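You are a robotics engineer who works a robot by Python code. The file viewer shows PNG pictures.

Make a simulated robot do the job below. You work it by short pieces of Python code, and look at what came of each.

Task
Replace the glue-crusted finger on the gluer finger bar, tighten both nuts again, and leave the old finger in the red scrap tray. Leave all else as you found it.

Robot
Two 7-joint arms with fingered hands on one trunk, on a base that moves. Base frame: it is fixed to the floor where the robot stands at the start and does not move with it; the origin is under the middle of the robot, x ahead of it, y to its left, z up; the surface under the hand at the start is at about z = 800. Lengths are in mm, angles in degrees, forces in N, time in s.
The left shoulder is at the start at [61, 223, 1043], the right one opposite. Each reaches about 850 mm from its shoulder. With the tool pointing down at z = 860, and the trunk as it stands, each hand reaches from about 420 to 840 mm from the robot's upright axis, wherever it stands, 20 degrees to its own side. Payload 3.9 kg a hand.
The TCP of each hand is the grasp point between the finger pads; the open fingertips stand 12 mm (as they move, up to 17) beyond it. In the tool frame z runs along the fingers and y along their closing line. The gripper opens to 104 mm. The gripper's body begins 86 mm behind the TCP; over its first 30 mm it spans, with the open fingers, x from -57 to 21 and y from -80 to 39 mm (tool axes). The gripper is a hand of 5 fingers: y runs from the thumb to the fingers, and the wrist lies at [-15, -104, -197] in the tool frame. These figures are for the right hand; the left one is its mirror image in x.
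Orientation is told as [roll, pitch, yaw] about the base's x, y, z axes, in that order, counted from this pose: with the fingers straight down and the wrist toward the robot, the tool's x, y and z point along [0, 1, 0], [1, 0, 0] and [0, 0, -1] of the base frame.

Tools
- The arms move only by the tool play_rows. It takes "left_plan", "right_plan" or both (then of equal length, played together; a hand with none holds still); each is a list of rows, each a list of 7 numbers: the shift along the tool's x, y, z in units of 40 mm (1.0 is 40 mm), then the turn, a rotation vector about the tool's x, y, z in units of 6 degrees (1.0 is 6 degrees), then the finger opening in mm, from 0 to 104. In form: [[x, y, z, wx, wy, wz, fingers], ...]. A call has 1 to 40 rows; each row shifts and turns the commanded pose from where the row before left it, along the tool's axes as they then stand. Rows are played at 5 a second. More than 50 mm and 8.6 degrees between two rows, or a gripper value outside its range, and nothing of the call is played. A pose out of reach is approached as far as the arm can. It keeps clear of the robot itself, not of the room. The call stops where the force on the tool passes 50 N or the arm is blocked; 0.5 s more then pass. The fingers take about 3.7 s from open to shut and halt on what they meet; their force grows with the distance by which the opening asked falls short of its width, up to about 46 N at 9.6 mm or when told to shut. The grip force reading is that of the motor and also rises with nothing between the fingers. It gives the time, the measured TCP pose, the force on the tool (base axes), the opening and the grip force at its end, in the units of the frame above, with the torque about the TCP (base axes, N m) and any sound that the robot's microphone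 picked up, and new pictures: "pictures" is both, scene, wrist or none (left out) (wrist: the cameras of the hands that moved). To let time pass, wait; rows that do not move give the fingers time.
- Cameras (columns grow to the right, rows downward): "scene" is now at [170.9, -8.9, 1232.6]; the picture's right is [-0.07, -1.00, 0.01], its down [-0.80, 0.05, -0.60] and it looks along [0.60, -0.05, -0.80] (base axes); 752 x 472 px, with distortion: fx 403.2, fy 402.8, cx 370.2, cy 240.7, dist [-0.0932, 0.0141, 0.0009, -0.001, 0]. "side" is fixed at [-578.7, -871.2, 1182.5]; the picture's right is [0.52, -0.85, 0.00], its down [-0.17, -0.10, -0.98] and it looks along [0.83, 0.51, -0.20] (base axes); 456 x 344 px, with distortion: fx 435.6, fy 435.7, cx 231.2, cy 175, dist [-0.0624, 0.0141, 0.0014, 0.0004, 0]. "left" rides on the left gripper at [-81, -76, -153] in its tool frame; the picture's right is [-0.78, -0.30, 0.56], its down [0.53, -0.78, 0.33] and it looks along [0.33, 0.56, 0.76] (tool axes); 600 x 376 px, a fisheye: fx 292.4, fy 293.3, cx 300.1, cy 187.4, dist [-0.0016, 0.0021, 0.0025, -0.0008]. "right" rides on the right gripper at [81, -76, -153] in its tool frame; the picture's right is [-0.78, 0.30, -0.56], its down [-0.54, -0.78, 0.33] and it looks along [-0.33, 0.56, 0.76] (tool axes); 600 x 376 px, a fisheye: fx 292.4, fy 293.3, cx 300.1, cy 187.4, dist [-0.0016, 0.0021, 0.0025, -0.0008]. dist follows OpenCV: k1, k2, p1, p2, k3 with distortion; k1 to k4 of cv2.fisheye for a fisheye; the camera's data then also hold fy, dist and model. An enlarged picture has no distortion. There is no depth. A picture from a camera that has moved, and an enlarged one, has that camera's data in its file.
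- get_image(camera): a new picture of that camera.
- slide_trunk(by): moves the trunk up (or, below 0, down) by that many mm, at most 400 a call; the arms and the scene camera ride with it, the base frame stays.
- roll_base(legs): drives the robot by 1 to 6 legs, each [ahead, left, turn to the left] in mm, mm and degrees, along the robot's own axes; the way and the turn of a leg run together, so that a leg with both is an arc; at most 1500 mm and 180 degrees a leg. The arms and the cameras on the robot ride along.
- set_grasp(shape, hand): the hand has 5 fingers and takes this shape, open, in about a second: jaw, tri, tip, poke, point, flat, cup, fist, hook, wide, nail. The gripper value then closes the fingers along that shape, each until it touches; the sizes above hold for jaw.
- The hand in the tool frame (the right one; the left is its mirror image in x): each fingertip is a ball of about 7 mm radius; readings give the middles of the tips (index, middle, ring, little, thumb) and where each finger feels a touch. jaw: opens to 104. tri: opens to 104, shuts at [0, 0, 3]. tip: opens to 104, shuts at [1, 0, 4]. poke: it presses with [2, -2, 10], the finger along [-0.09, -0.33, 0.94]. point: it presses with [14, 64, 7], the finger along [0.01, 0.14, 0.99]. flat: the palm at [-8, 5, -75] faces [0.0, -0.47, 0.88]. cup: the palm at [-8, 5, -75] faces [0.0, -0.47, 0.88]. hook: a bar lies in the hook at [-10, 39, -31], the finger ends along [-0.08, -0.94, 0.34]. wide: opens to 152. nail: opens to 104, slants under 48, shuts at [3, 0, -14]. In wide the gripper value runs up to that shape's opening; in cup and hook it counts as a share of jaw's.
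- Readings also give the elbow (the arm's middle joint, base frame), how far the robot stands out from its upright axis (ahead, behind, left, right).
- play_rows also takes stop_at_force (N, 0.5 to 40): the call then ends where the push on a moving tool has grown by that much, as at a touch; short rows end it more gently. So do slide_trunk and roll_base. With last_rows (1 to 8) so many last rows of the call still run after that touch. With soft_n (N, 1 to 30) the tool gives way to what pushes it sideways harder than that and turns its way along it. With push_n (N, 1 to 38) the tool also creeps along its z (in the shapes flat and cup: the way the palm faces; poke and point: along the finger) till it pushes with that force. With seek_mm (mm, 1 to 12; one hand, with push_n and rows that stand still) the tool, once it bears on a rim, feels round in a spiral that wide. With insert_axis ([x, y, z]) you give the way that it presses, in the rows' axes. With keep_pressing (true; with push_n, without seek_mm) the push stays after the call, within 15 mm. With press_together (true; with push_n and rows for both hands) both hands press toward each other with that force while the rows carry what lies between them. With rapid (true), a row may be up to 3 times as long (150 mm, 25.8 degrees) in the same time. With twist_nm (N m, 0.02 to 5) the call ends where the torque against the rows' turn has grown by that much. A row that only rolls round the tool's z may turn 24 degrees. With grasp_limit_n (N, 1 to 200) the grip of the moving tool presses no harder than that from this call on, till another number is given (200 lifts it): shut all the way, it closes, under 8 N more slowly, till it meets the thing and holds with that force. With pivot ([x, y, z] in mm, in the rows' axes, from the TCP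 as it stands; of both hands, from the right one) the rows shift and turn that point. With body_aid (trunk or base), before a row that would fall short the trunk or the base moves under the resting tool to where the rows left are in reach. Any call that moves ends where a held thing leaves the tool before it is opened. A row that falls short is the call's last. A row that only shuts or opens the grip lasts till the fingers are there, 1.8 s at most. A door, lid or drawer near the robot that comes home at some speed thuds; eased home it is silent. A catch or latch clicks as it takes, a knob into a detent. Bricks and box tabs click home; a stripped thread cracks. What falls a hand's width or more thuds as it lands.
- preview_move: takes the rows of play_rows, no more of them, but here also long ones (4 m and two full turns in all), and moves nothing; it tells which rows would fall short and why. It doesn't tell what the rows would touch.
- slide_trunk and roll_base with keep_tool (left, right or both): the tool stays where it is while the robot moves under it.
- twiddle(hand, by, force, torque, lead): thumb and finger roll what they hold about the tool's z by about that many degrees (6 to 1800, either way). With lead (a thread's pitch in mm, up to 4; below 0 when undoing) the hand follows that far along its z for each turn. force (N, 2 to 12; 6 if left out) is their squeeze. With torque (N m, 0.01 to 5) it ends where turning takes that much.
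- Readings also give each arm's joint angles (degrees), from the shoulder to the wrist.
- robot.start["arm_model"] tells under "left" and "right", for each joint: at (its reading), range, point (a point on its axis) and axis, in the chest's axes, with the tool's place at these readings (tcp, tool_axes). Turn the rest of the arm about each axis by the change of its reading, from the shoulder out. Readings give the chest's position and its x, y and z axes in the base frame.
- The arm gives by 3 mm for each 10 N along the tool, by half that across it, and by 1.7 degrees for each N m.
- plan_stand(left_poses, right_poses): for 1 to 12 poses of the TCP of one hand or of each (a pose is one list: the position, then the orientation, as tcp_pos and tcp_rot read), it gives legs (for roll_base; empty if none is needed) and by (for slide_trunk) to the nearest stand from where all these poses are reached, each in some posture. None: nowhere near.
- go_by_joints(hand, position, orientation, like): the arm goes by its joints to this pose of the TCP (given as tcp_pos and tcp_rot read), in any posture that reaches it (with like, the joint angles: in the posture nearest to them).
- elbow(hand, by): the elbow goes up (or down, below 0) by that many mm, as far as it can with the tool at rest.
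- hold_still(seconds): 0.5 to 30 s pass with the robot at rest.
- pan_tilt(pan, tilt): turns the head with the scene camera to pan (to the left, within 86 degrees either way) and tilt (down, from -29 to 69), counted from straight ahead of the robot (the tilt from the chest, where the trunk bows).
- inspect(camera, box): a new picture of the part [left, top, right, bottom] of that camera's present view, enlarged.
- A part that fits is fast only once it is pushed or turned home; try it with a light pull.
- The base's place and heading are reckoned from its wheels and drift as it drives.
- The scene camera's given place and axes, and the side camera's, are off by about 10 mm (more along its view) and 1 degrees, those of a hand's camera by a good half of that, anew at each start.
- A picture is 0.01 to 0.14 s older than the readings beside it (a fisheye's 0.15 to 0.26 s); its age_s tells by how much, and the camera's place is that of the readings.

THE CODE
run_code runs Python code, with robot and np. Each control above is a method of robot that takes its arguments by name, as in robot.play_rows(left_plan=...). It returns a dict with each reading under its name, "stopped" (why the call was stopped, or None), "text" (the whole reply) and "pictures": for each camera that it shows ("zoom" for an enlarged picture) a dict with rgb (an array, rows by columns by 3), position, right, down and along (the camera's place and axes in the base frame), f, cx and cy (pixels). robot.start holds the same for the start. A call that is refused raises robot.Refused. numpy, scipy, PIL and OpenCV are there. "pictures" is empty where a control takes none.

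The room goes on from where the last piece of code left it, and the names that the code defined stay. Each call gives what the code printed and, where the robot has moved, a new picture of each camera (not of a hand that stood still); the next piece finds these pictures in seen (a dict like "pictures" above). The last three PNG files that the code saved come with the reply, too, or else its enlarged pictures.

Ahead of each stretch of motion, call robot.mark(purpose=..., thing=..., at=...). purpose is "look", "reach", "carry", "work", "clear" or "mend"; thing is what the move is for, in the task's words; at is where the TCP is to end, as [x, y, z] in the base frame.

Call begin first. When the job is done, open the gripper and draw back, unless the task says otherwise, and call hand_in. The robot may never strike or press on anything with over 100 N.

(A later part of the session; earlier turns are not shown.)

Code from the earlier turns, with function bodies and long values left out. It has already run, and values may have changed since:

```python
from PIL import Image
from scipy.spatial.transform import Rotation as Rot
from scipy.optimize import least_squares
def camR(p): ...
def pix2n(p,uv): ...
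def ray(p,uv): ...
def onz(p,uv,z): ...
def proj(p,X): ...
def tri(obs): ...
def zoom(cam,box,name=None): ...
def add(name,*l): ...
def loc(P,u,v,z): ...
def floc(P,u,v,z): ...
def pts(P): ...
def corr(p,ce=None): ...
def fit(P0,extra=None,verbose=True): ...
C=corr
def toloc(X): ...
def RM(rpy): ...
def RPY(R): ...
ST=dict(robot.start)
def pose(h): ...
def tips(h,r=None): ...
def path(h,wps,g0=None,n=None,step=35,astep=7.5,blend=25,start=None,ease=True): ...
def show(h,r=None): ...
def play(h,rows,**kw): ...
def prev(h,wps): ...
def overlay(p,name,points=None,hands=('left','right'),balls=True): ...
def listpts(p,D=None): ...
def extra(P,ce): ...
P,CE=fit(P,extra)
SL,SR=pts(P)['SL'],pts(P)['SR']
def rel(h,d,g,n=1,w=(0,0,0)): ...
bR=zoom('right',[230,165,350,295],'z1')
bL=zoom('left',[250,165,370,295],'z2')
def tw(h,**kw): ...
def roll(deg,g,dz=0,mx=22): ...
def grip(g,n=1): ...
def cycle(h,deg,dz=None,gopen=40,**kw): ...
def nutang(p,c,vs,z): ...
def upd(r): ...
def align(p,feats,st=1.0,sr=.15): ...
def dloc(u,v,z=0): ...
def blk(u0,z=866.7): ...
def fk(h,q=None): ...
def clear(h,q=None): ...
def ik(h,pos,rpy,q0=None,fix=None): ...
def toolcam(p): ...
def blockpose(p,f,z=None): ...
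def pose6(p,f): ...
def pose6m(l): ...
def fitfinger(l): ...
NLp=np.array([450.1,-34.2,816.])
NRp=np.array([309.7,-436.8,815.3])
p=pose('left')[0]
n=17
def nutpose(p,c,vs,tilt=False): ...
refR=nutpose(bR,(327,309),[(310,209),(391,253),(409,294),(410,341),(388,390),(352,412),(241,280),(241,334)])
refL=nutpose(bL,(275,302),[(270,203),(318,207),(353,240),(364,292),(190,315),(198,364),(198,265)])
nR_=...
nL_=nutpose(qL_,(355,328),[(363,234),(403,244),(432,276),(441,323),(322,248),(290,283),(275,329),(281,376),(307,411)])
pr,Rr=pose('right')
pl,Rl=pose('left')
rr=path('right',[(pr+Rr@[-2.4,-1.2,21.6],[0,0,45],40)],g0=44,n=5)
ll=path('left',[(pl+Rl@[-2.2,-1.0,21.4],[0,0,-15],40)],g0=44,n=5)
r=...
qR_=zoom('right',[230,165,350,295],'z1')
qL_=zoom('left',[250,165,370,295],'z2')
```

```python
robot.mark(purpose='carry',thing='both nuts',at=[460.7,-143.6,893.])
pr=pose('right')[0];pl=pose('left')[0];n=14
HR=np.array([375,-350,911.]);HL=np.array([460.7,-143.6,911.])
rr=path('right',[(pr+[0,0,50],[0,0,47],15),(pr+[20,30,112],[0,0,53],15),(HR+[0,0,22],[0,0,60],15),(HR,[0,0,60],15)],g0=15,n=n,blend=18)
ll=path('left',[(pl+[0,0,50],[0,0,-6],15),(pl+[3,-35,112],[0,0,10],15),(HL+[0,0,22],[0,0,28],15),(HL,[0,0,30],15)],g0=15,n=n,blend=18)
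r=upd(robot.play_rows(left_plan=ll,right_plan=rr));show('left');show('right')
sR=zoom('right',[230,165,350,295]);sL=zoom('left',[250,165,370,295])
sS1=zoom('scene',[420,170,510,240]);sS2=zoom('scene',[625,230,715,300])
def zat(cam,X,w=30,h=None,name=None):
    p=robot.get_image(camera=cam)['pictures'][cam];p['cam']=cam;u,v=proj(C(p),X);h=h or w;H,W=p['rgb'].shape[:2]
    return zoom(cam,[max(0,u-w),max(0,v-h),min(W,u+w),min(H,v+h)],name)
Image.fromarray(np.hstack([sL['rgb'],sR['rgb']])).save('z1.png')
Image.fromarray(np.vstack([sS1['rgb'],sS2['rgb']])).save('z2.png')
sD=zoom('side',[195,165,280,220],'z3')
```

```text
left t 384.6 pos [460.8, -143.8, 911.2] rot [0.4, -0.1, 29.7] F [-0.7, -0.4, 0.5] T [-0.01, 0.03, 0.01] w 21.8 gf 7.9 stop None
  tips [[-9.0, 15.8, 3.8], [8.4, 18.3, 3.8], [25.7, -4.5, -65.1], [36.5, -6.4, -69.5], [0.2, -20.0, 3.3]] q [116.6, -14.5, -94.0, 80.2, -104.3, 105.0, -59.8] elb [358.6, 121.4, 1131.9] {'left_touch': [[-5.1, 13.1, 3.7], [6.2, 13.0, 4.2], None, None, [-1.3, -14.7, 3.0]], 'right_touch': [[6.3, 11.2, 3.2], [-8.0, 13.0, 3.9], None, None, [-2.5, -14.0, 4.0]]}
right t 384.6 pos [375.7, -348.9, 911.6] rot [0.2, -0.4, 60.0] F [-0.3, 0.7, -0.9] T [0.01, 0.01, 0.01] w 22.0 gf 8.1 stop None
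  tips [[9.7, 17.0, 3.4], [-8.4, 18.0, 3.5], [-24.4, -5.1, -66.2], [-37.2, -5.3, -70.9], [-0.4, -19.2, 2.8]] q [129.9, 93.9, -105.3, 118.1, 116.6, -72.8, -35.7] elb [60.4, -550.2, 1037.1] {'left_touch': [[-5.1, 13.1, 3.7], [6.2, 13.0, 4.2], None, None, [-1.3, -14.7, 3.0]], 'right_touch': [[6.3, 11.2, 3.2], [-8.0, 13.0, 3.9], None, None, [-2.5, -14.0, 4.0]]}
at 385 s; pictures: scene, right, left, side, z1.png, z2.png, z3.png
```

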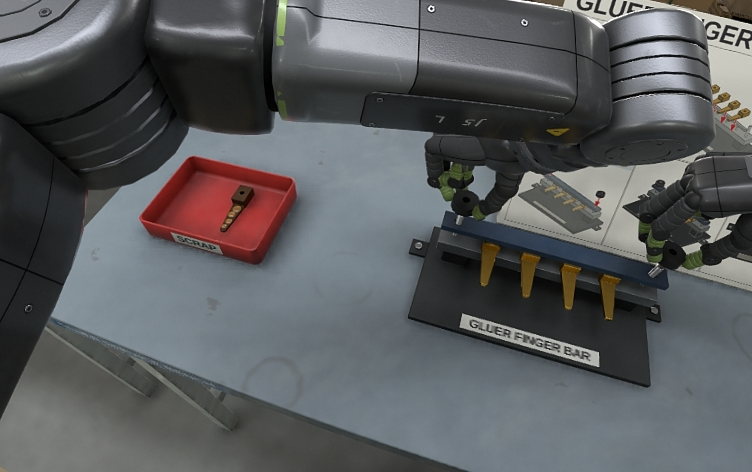

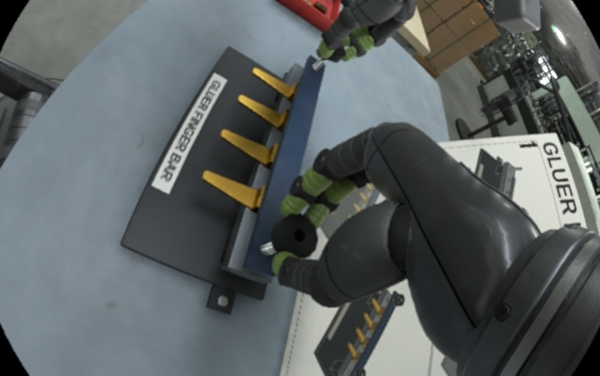

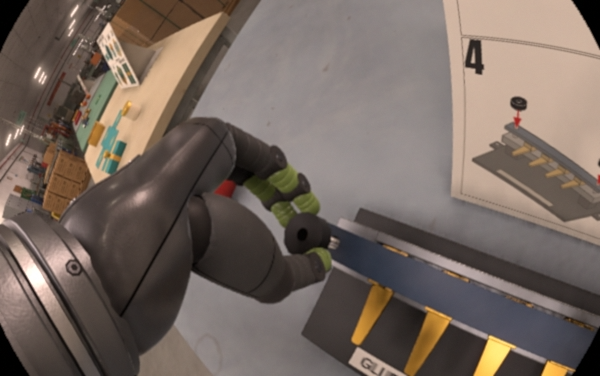

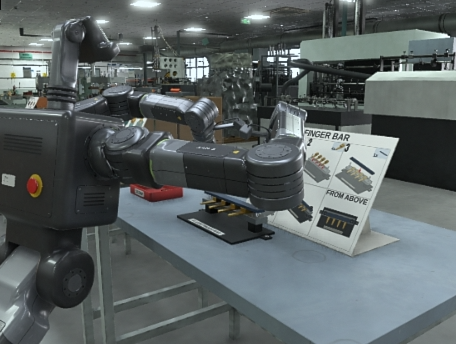

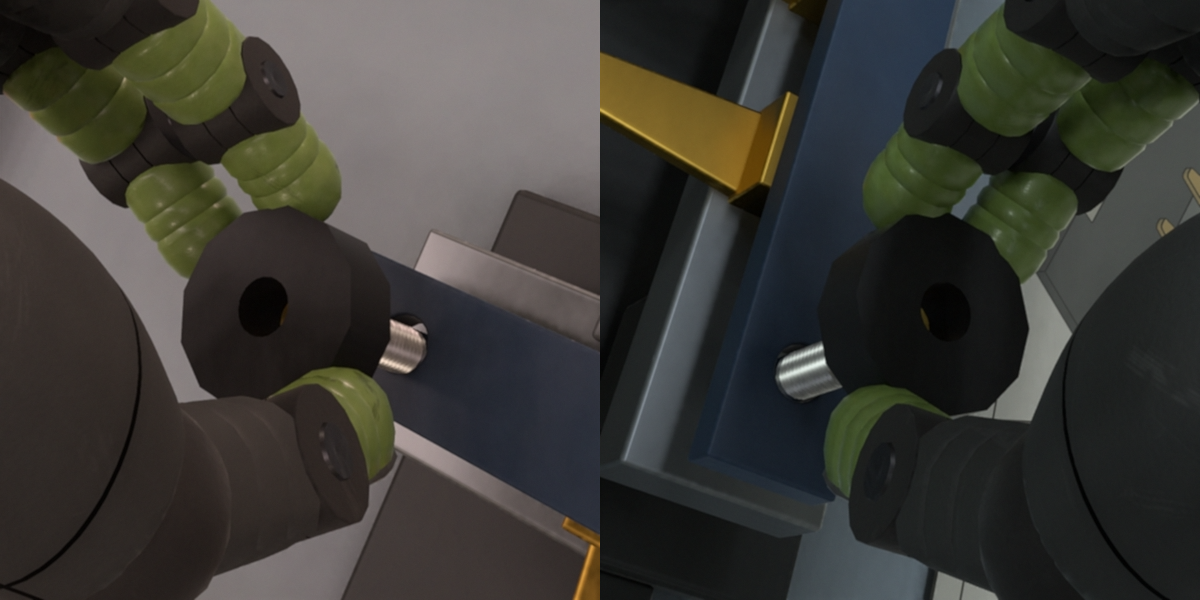

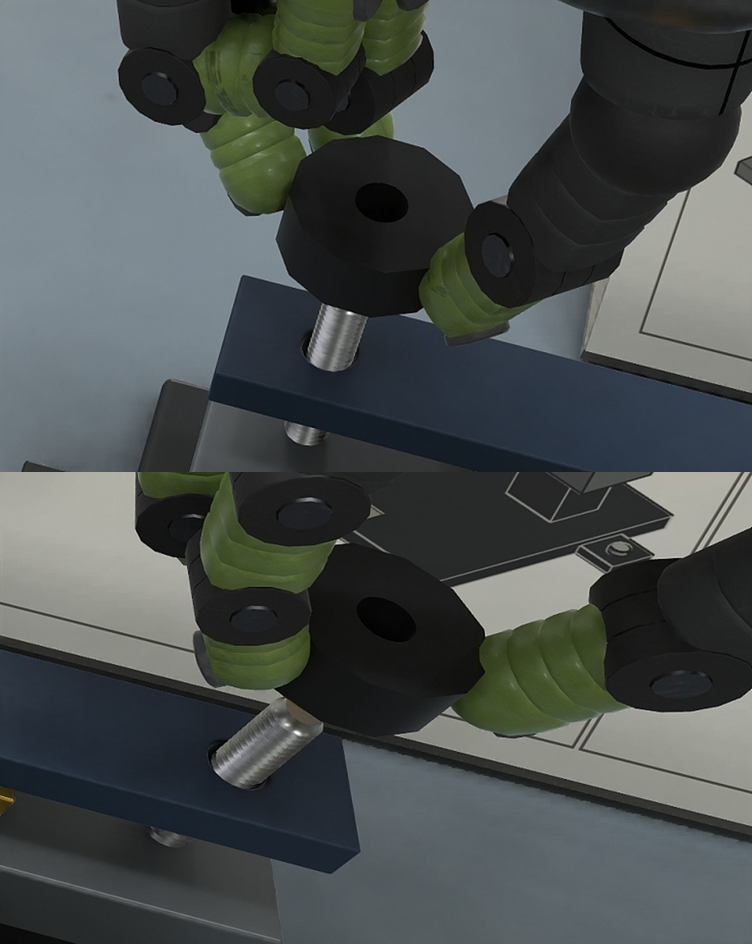

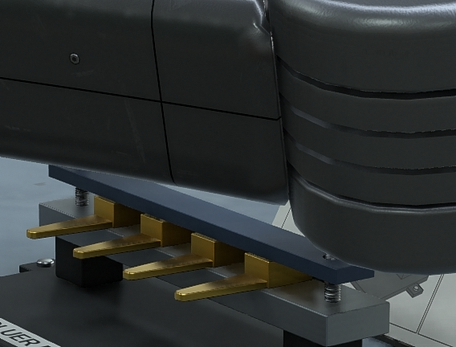

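```python
def pinat(p,X,uv):
    q=C(p);o,d=ray(q,uv);q['position']=o+((X-o)-d*((X-o)@d));return q
SLs=np.array([*SL[:2],874.4]);SRs=np.array([*SR[:2],874.4])
def chk(S,l,z):
    qs=[(pinat(p,S,a),b) for p,a,b in l];X,e=tri(qs);print('tri',X-[*S[:2],0],e,[onz(q,b,z)[:2]-S[:2] for q,b in qs]);return X
chk(SLs,[(sS1,(333,354),(382,202)),(sL,(406,348),(263,307))],915.3)
chk(SRs,[(sS2,(239,295),(386,147)),(sR,(198,374),(345,311))],915.7)
sR2=zoom('right',[300,25,360,85],'z1')
q=C(sR2)
for z in (874.4,891.7,898,903,915): print(z,proj(q,[*SL[:2],z]))
```

```text
tri [ -1.43   0.71 914.81] [0.23, 0.23] [array([-1.59,  0.97]), array([-1.73,  0.18])]
tri [  1.83   1.85 916.08] [0.08, 0.08] [array([2.16, 1.38]), array([2.  , 1.92])]
874.4 [162.3 417.7]
891.7 [236.55 335.  ]
898 [265.16 303.13]
903 [288.51 277.12]
915 [347.   211.97]
at 385 s; pictures: z1.png
```

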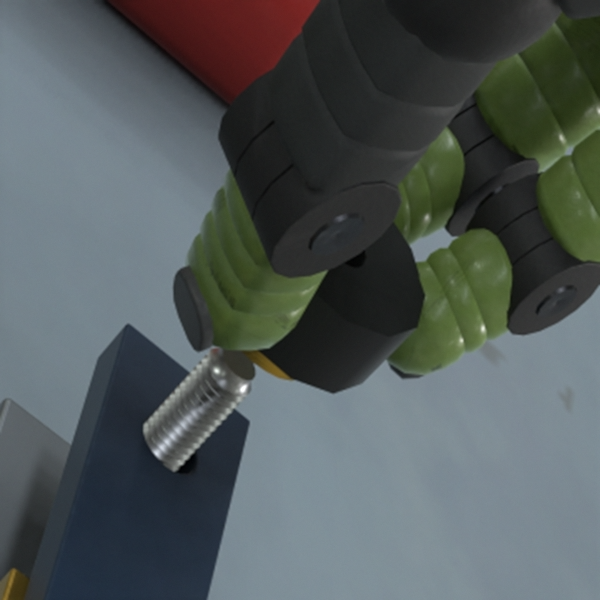

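```python
r=upd(robot.play_rows(left_plan=rel('left',[1.5,-.7,-4],15,2),right_plan=rel('right',[-1.9,-1.8,-5],15,2),stop_at_force=3));show('left');show('right')
def look():
    global sR,sL,sS1,sS2
    sR=zoom('right',[230,165,350,295]);sL=zoom('left',[250,165,370,295])
    sS1=zoom('scene',[420,170,510,240]);sS2=zoom('scene',[625,230,715,300])
    Image.fromarray(np.hstack([sL['rgb'],sR['rgb']])).save('z1.png')
    Image.fromarray(np.vstack([sS1['rgb'],sS2['rgb']])).save('z2.png')
look()
```

```text
left t 385.4 pos [461.5, -145.1, 906.9] rot [0.5, -0.1, 29.9] F [-0.4, 0.5, -0.7] T [-0.03, 0.0, 0.01] w 21.8 gf 8.7 stop None
  tips [[-9.0, 15.8, 3.8], [8.4, 18.3, 3.8], [25.7, -4.5, -65.1], [36.5, -6.4, -69.5], [0.2, -20.0, 3.3]] q [116.2, -14.8, -94.5, 79.7, -104.4, 104.8, -59.7] elb [359.8, 122.1, 1129.1] {'left_touch': [[-5.4, 12.3, 4.0], [6.2, 12.6, 3.8], None, None, [-0.6, -15.8, 3.3]], 'right_touch': [[6.0, 12.2, 4.3], [-8.4, 12.5, 4.7], None, None, [-3.4, -14.1, 2.5]]}
right t 385.4 pos [374.4, -351.0, 905.5] rot [0.1, -0.1, 60.1] F [0.1, -0.6, -0.5] T [0.03, -0.01, -0.02] w 22.0 gf 8.2 stop None
  tips [[9.7, 17.0, 3.4], [-8.4, 18.0, 3.5], [-24.4, -5.1, -66.2], [-37.2, -5.3, -70.9], [-0.4, -19.2, 2.8]] q [129.4, 94.5, -105.5, 118.3, 116.0, -72.7, -36.3] elb [58.2, -551.5, 1036.3] {'left_touch': [[-5.4, 12.3, 4.0], [6.2, 12.6, 3.8], None, None, [-0.6, -15.8, 3.3]], 'right_touch': [[6.0, 12.2, 4.3], [-8.4, 12.5, 4.7], None, None, [-3.4, -14.1, 2.5]]}
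at 385 s; pictures: scene, right, left, side, z1.png, z2.png
```

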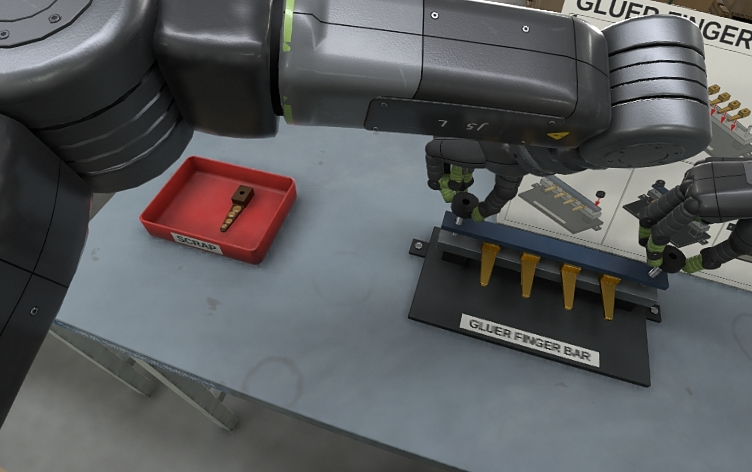

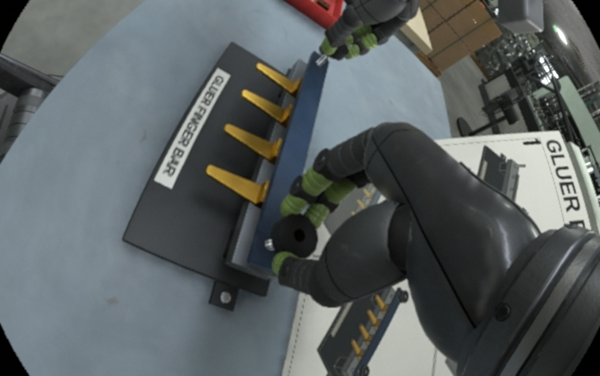

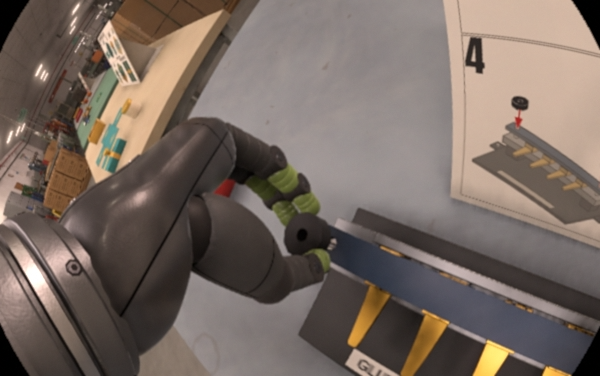

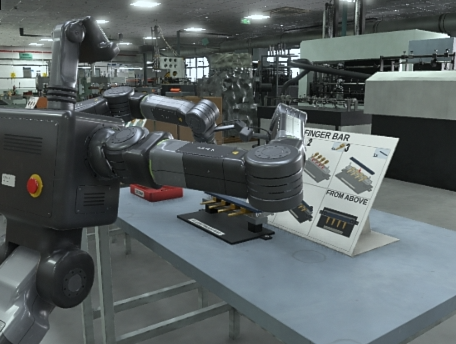

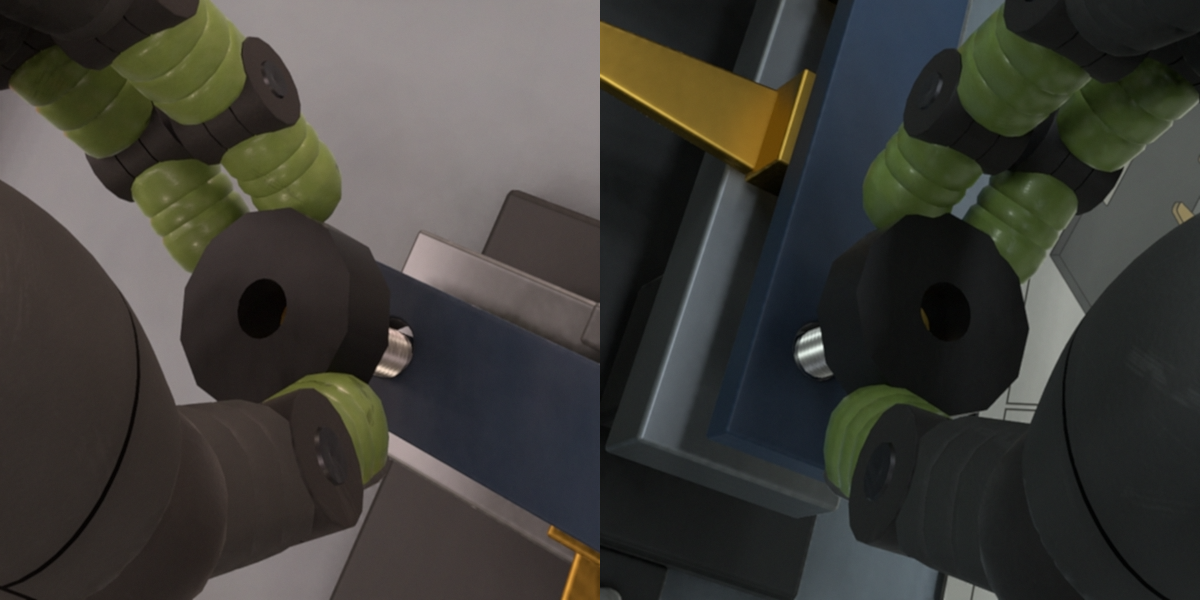

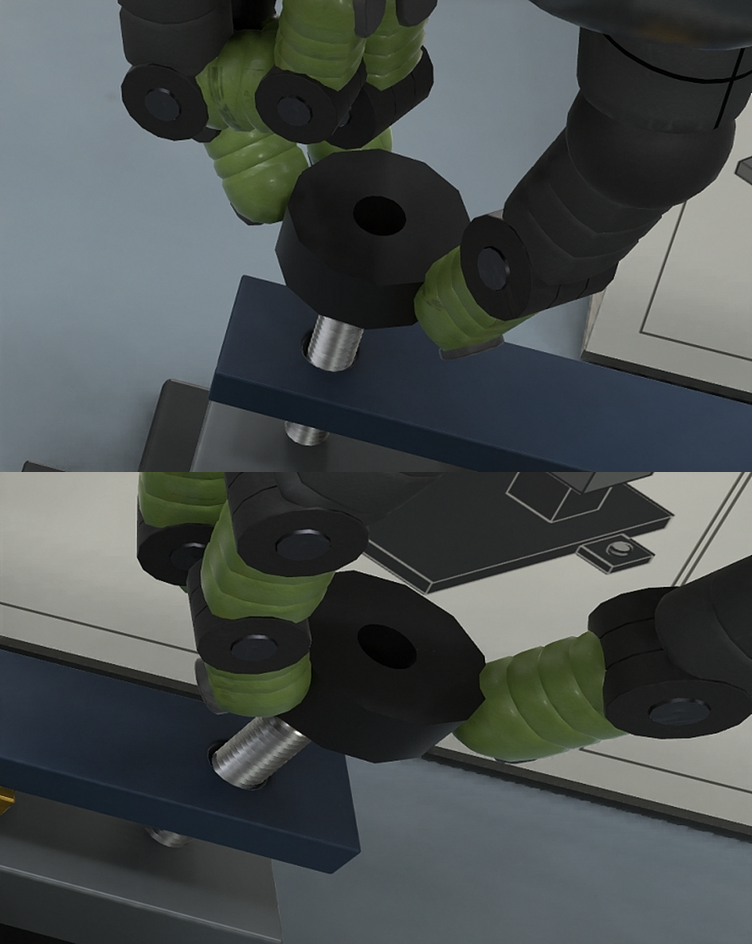

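```python
XL=chk(SLs,[(sS1,(333,354),(380,216)),(sL,(390,351),(262,308))],910.8)
XR=chk(SRs,[(sS2,(239,295),(387,175)),(sR,(217,353),(345,311))],910.3)
for h,X,S in (('left',XL,SLs),('right',XR,SRs)):
    d=np.clip(S[:2]-X[:2],-1.5,1.5)
    r=play(h,rel(h,[*d,-1],15,1)+rel(h,[0,0,-15],15,10),stop_at_force=3)
look()
```

```text
tri [ -0.54   0.01 910.71] [0.01, 0.01] [array([-0.62,  0.05]), array([-0.55, -0.04])]
tri [ -0.01  -0.46 911.52] [0.4, 0.4] [array([ 0.26, -1.51]), array([ 1.34, -0.23])]
left t 387.9 pos [461.2, -145.0, 893.0] rot [0.4, -0.2, 29.9] F [-1.5, 0.5, 3.1] T [-0.01, 0.04, -0.02] w 20.7 gf 8.5 stop None
  tips [[-9.0, 15.8, 3.8], [8.4, 18.3, 3.8], [25.7, -4.5, -65.1], [36.5, -6.4, -69.5], [-0.8, -19.8, 2.7]] q [114.9, -14.9, -95.8, 80.3, -105.3, 103.8, -58.6] elb [361.4, 119.9, 1122.7] {'left_touch': [[-5.1, 13.3, 3.8], [6.1, 12.8, 3.7], None, None, [-0.3, -14.5, 3.4]], 'right_touch': [[7.2, 12.2, 4.1], [-6.8, 12.9, 3.5], None, None, [-1.4, -12.9, 2.7]]}
right t 390.9 pos [374.5, -350.5, 891.9] rot [0.0, -0.2, 60.0] F [1.2, 0.2, -0.6] T [0.06, 0.02, -0.01] w 21.6 gf 10.7 stop stopped in row 11 (right hand): the force on the tool changed by as much as was asked; the commanded pose now lies on the row's line, as far along as the tool got
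  tips [[9.7, 17.0, 3.4], [-8.4, 18.0, 3.5], [-24.4, -5.1, -66.2], [-37.2, -5.3, -70.9], [-0.5, -19.0, 3.8]] q [127.5, 95.0, -106.4, 118.9, 115.0, -70.5, -37.3] elb [55.3, -550.3, 1035.6] {'left_touch': [[-5.0, 11.4, 4.9], [6.7, 14.4, 4.3], None, None, [-0.5, -14.9, 3.1]], 'right_touch': [[7.1, 12.8, 4.2], [-7.5, 13.9, 3.9], None, None, [-2.2, -13.6, 3.1]]}
at 391 s; pictures: scene, right, left, side, z1.png, z2.png
```

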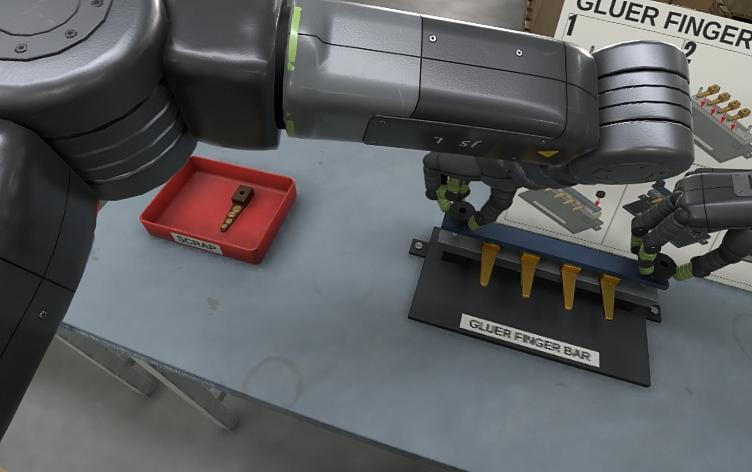

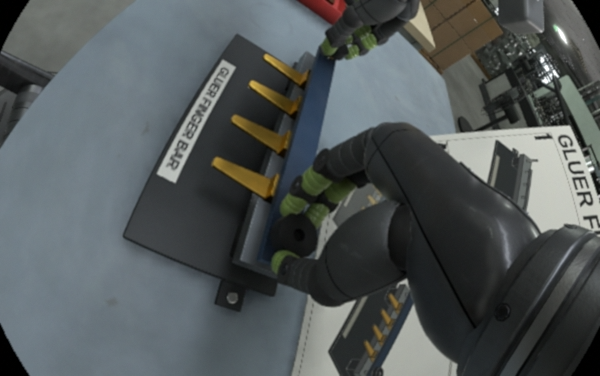

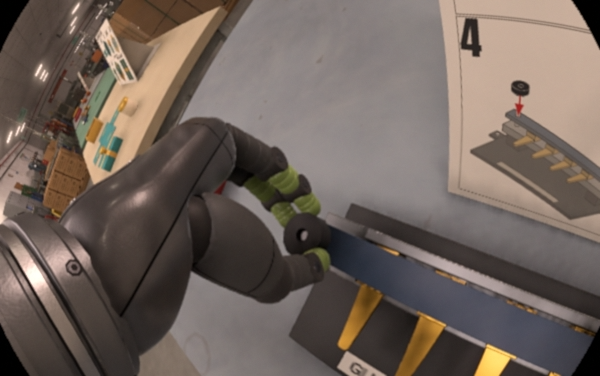

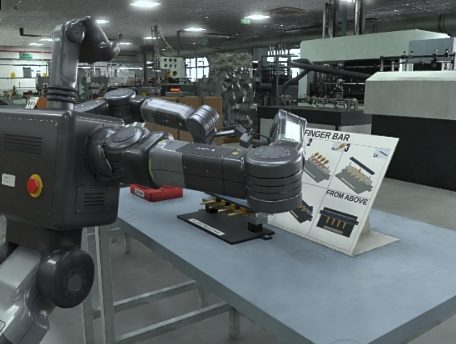

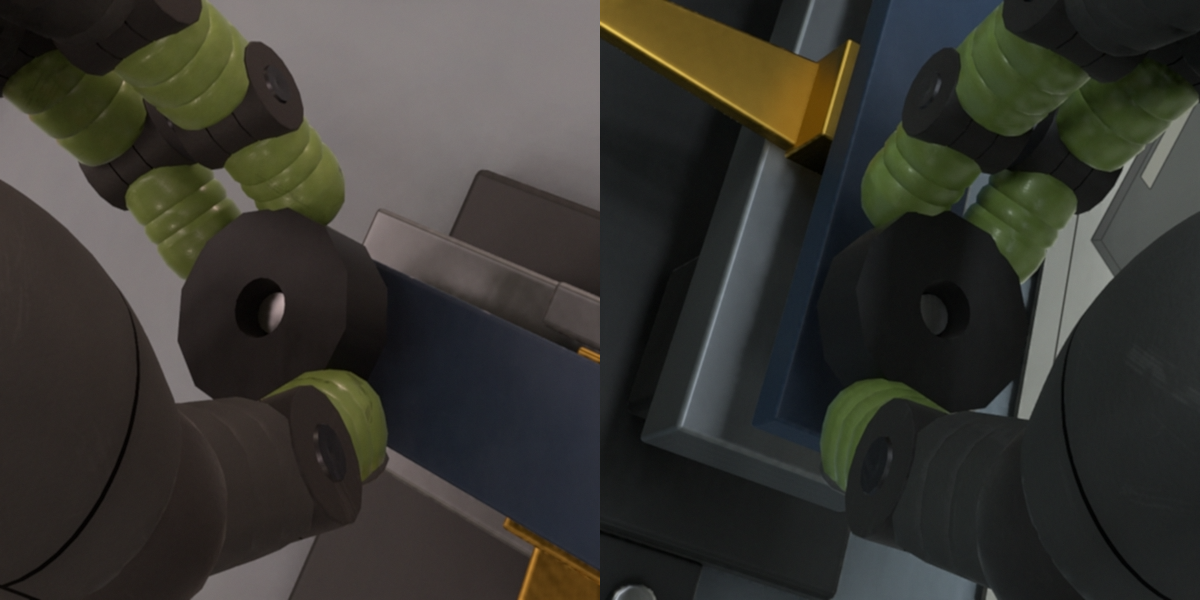

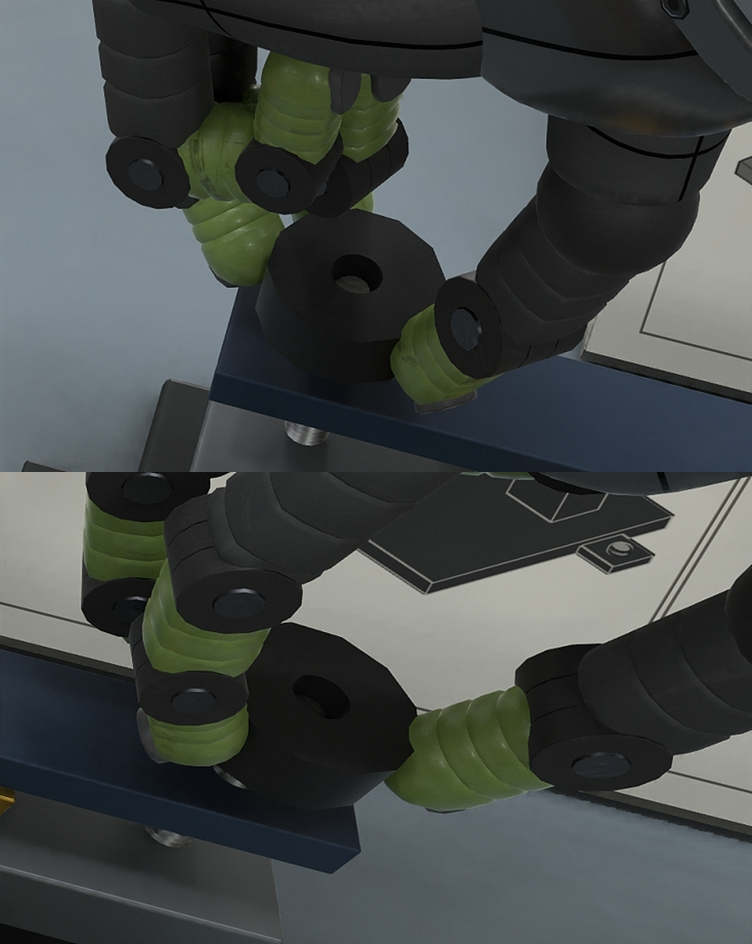

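```python
def stroke(h,deg,back=None,dz=None,gopen=36,gc=15,**kw):
    """regrip (turn back by back), then tighten by deg"""
    dz=-deg/360*1.25 if dz is None else dz
    if back: r=upd(robot.play_rows(**{h+'_plan':grip(gopen)+roll(back,gopen)+grip(gc,2)}))
    if back and r['stopped']: print(r['stopped']);return False
    y0=ST[h+'_tcp_rot'][2]
    r=upd(robot.play_rows(**{h+'_plan':roll(-deg,gc,dz=dz)},**kw))
    TIGHT[h]+=(y0-r[h+'_tcp_rot'][2])%360
    t=r.get(h+'_touch')
    print(round(TIGHT[h]),r['time_s'],r[h+'_tcp_pos'],r[h+'_tcp_rot'],'F',r[h+'_wrist_force'],'Tz',r[h+'_torque'][2],'w',r[h+'_grip_width'],r[h+'_grip_force'],t and (t[0],t[1],t[4]),r['stopped'],{k:v for k,v in r.items() if 'sound' in k})
    return r['stopped'] is None and np.linalg.norm(r[h+'_wrist_force'])<7 and t is not None and abs(r[h+'_torque'][2])<.12
TIGHT={'left':0,'right':0}
robot.mark(purpose='work',thing='left nut',at=[461.,-145.,887.5])
ok=stroke('left',90,dz=0,twist_nm=.3)
for i in range(3):
    if ok: ok=stroke('left',90,back=90,dz=0,twist_nm=.3)
look()
```

```text
90 392.7 [460.7, -145.4, 892.1] [0.1, 0.2, -60.2] F [-4.7, -0.1, 0.6] Tz 0.01 w 19.9 12.3 ([-4.6, 11.8, 2.6], [6.6, 12.3, 3.6], [-0.9, -15.1, 3.8]) None {}
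180 399.4 [458.7, -143.8, 889.7] [-0.1, 0.4, -60.2] F [-6.4, 1.2, -0.4] Tz 0.04 w 23.5 11.7 ([-6.6, 11.2, 3.3], [7.9, 12.7, 3.4], [-1.8, -14.4, 3.1]) None {}
270 406.4 [460.4, -143.1, 891.0] [0.2, 0.5, -59.9] F [-6.4, 2.8, 0.2] Tz 0.07 w 22.8 12.0 ([-4.8, 12.6, 2.5], [8.5, 11.5, 3.1], [-0.9, -14.1, 3.3]) None {}
360 413.5 [458.5, -145.0, 891.8] [0.1, 0.2, -60.3] F [-5.6, 0.4, 0.5] Tz 0.08 w 22.8 12.3 ([-5.6, 10.8, 2.4], [7.5, 12.8, 2.6], [-0.6, -14.3, 2.4]) None {}
at 414 s; pictures: scene, left, side, z1.png, z2.png
```

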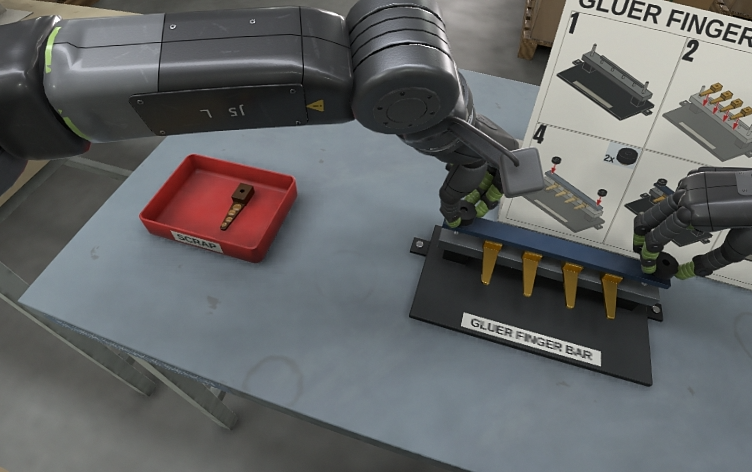

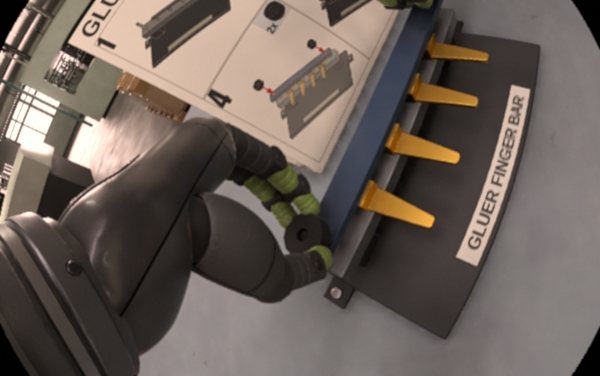

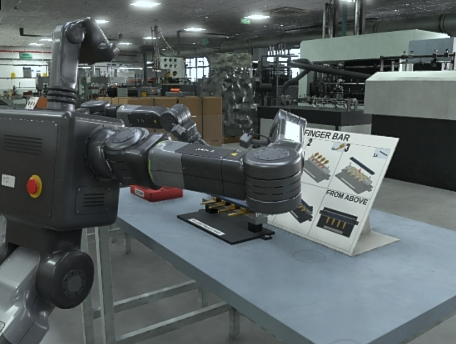

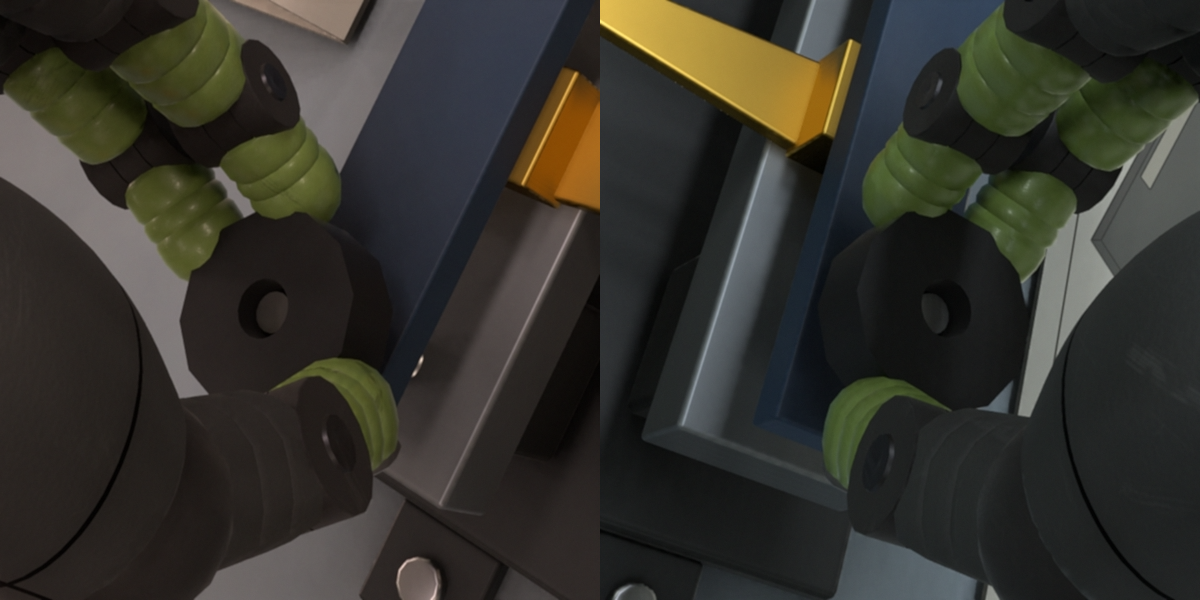

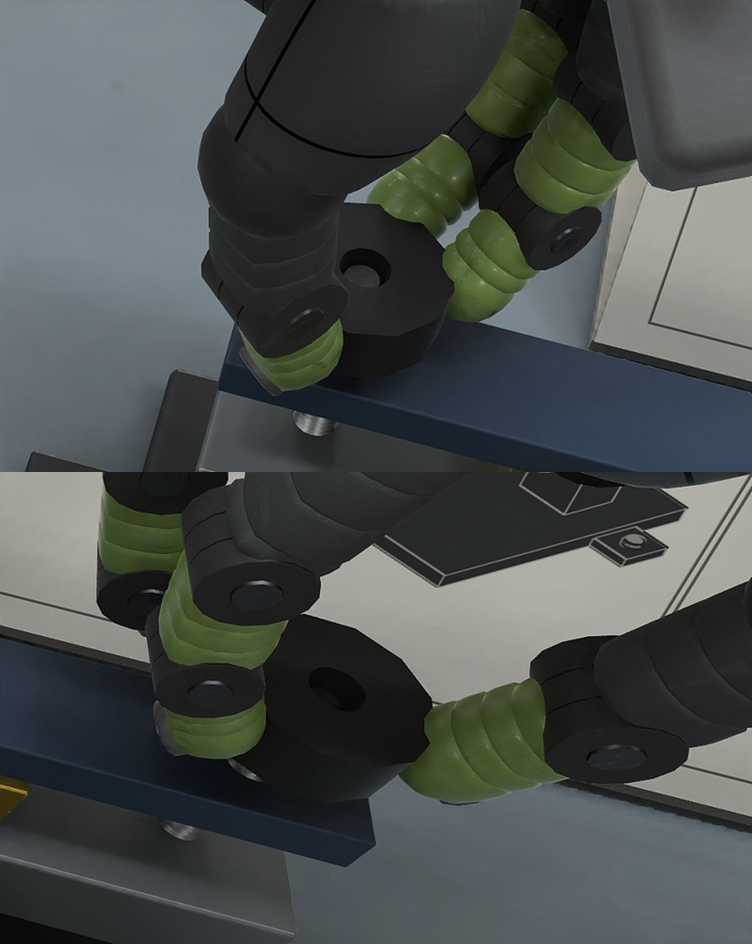

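```python
def stroke(h,deg,back=None,dz=None,gopen=36,gc=15,shift=(0,0,0),lim=.13,**kw):
    dz=-deg/360*1.25 if dz is None else dz
    if back:
        rows=grip(gopen)+roll(back,gopen)+grip(gc,1)
        rows[1][:3]=[float(a) for a in pose(h)[1].T@np.array(shift)/40]
        r=upd(robot.play_rows(**{h+'_plan':rows}))
        if r['stopped']: print(r['stopped']);return False
        print('   regrip F',r[h+'_wrist_force'],r[h+'_grip_force'],end=' | ')
    y0=ST[h+'_tcp_rot'][2]
    r=upd(robot.play_rows(**{h+'_plan':roll(-deg,gc,dz=dz)},**kw))
    TIGHT[h]+=(y0-r[h+'_tcp_rot'][2]+10)%360-10
    t=r.get(h+'_touch')
    print(round(TIGHT[h]),r['time_s'],r[h+'_tcp_pos'],r[h+'_tcp_rot'][2],'F',r[h+'_wrist_force'],'Tz',r[h+'_torque'][2],'w',r[h+'_grip_width'],r[h+'_grip_force'],t and [a and a[2] for a in t],r['stopped'],{k:v for k,v in r.items() if 'sound' in k})
    return r['stopped'] is None and np.linalg.norm(r[h+'_wrist_force'])<8 and t is not None and abs(r[h+'_torque'][2])<lim
ok=stroke('left',90,back=90,shift=(-1,.3,0))
for i in range(10):
    if ok: ok=stroke('left',90,back=90)
look()
```

```text
regrip F [-1.9, -1.9, 0.1] 12.3 | 450 420.2 [460.2, -142.7, 891.6] -60.1 F [-2.7, 2.0, 0.3] Tz 0.0 w 25.5 12.2 [3.6, 3.5, None, None, 2.1] None {}
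   regrip F [-0.2, 0.0, -0.2] 9.8 | 540 425.8 [459.5, -144.8, 889.9] -60.3 F [-2.7, 0.4, -0.7] Tz 0.04 w 22.7 12.3 [4.5, 4.2, None, None, 2.7] None {}
   regrip F [-0.5, -1.8, -0.5] 8.1 | 630 431.4 [459.5, -143.9, 890.3] -60.2 F [-4.4, 1.2, -0.2] Tz 0.02 w 21.9 11.6 [4.7, 3.4, None, None, 3.4] None {}
   regrip F [-2.5, -1.9, 1.1] 11.7 | 720 436.8 [459.9, -143.1, 889.5] -59.9 F [-2.6, 2.2, 2.2] Tz 0.02 w 23.7 11.4 [2.7, 2.1, None, None, 3.4] None {}
   regrip F [-3.4, -2.4, -0.3] 12.4 | 809 443.1 [459.4, -143.0, 889.8] -60.0 F [-4.5, 1.5, 0.9] Tz 0.04 w 22.9 12.2 [3.3, 3.0, None, None, 2.7] None {}
   regrip F [-3.0, -1.2, 0.2] 12.3 | 899 449.8 [459.7, -142.6, 889.3] -60.2 F [-3.5, 2.9, 0.0] Tz 0.05 w 24.3 11.9 [3.1, 3.1, None, None, 2.9] None {}
   regrip F [-3.4, -2.0, 0.0] 12.0 | 989 455.9 [459.9, -141.8, 888.8] -59.8 F [-5.5, 4.1, 0.3] Tz 0.02 w 23.9 12.0 [3.3, 2.3, None, None, 3.3] None {}
   regrip F [-1.5, -2.1, -0.2] 12.0 | 1079 462.4 [460.0, -142.2, 887.8] -60.0 F [-3.7, 2.8, 0.7] Tz 0.08 w 24.3 12.0 [3.4, 2.7, None, None, 2.8] None {}
   regrip F [-1.4, -2.4, 1.0] 11.6 | 1169 468.9 [458.6, -143.8, 889.4] -59.8 F [-5.3, 1.6, 1.2] Tz 0.02 w 19.6 11.9 [4.4, 4.3, None, None, 3.2] None {}
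   regrip F [-0.2, -1.8, -0.6] 8.6 | 1258 475.3 [458.0, -143.4, 887.3] -59.8 F [-5.1, 0.5, -0.2] Tz 0.02 w 21.3 12.1 [3.5, 4.0, None, None, 3.7] None {}
   regrip F [-1.8, -1.5, -0.9] 11.4 | 1348 481.8 [460.1, -143.3, 886.8] -59.9 F [-4.6, 2.4, 1.2] Tz 0.05 w 24.0 12.4 [2.9, 3.1, None, None, 3.8] None {}
at 482 s; pictures: scene, left, side, z1.png, z2.png
```

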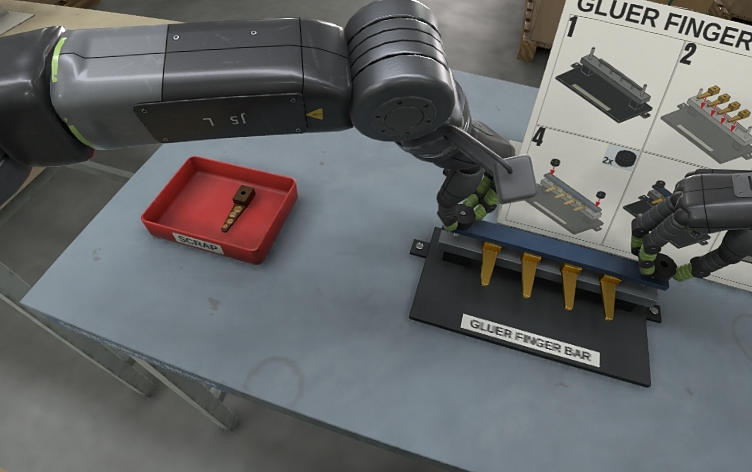

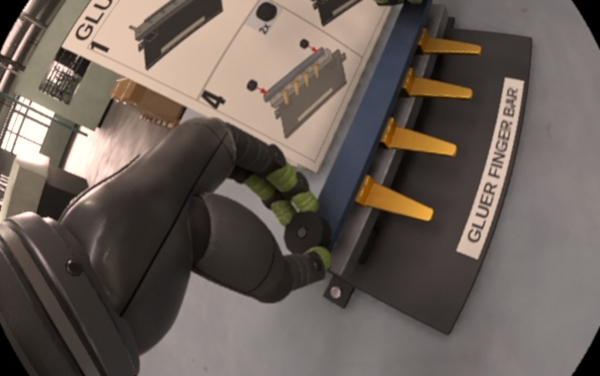

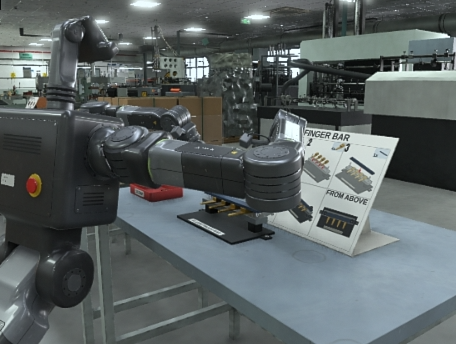

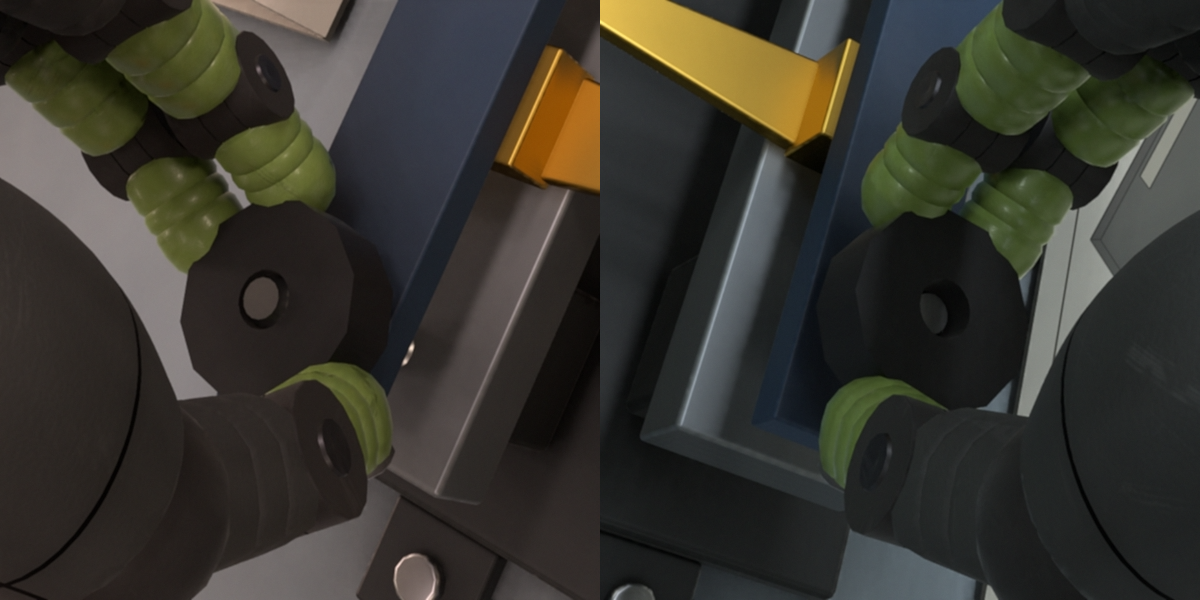

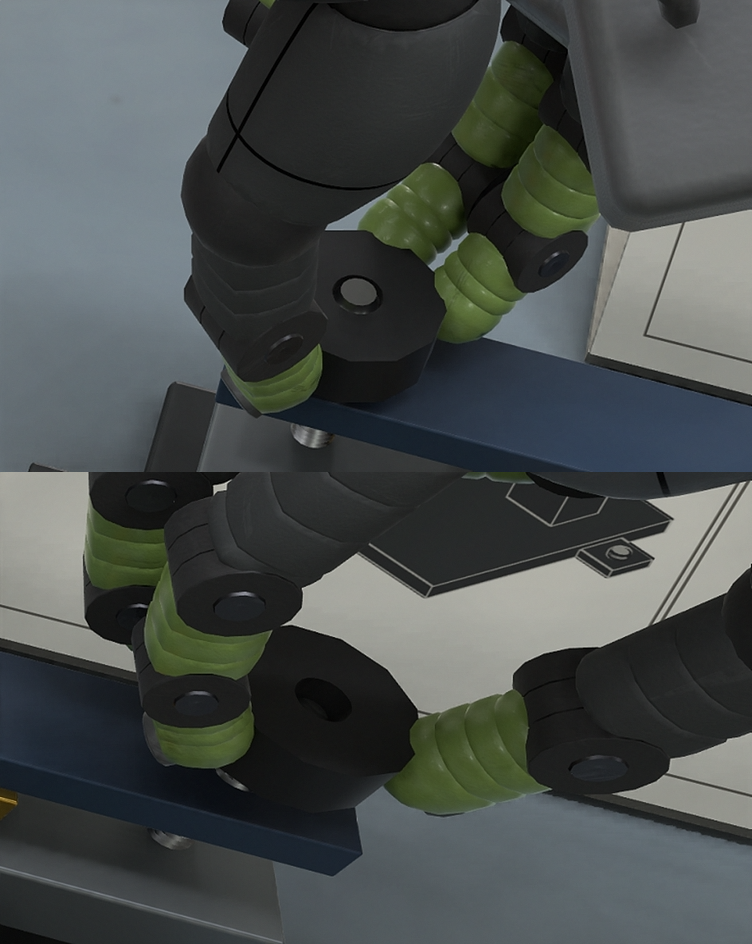

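```python
robot.mark(purpose='work',thing='right nut',at=[375.,-350.5,887.])
ok=stroke('right',60,dz=-.8)
for i in range(3):
    if ok: ok=stroke('right',150,back=150,gopen=38,dz=-.35)
look()
```

```text
60 483.1 [373.0, -349.3, 891.8] 0.2 F [2.2, 3.4, 0.1] Tz 0.0 w 21.4 12.0 [3.2, 3.3, None, None, 2.8] None {}
   regrip F [4.9, -2.3, -0.5] 11.7 | 210 489.8 [374.1, -349.5, 889.5] 0.0 F [1.6, 0.2, 0.9] Tz 0.03 w 24.4 8.8 [3.7, 2.9, None, None, 2.9] None {}
   regrip F [3.2, -0.1, 0.1] 11.8 | 360 496.7 [374.1, -349.9, 888.7] 0.3 F [2.7, 2.5, 0.2] Tz 0.02 w 25.7 11.5 [2.7, 2.6, None, None, 2.6] None {}
   regrip F [3.5, -2.3, -0.8] 11.8 | 510 503.4 [374.9, -351.0, 890.7] 0.1 F [0.5, 3.5, 1.4] Tz 0.0 w 22.2 12.7 [4.6, 3.8, None, None, 3.4] None {}
at 503 s; pictures: scene, right, side, z1.png, z2.png
```

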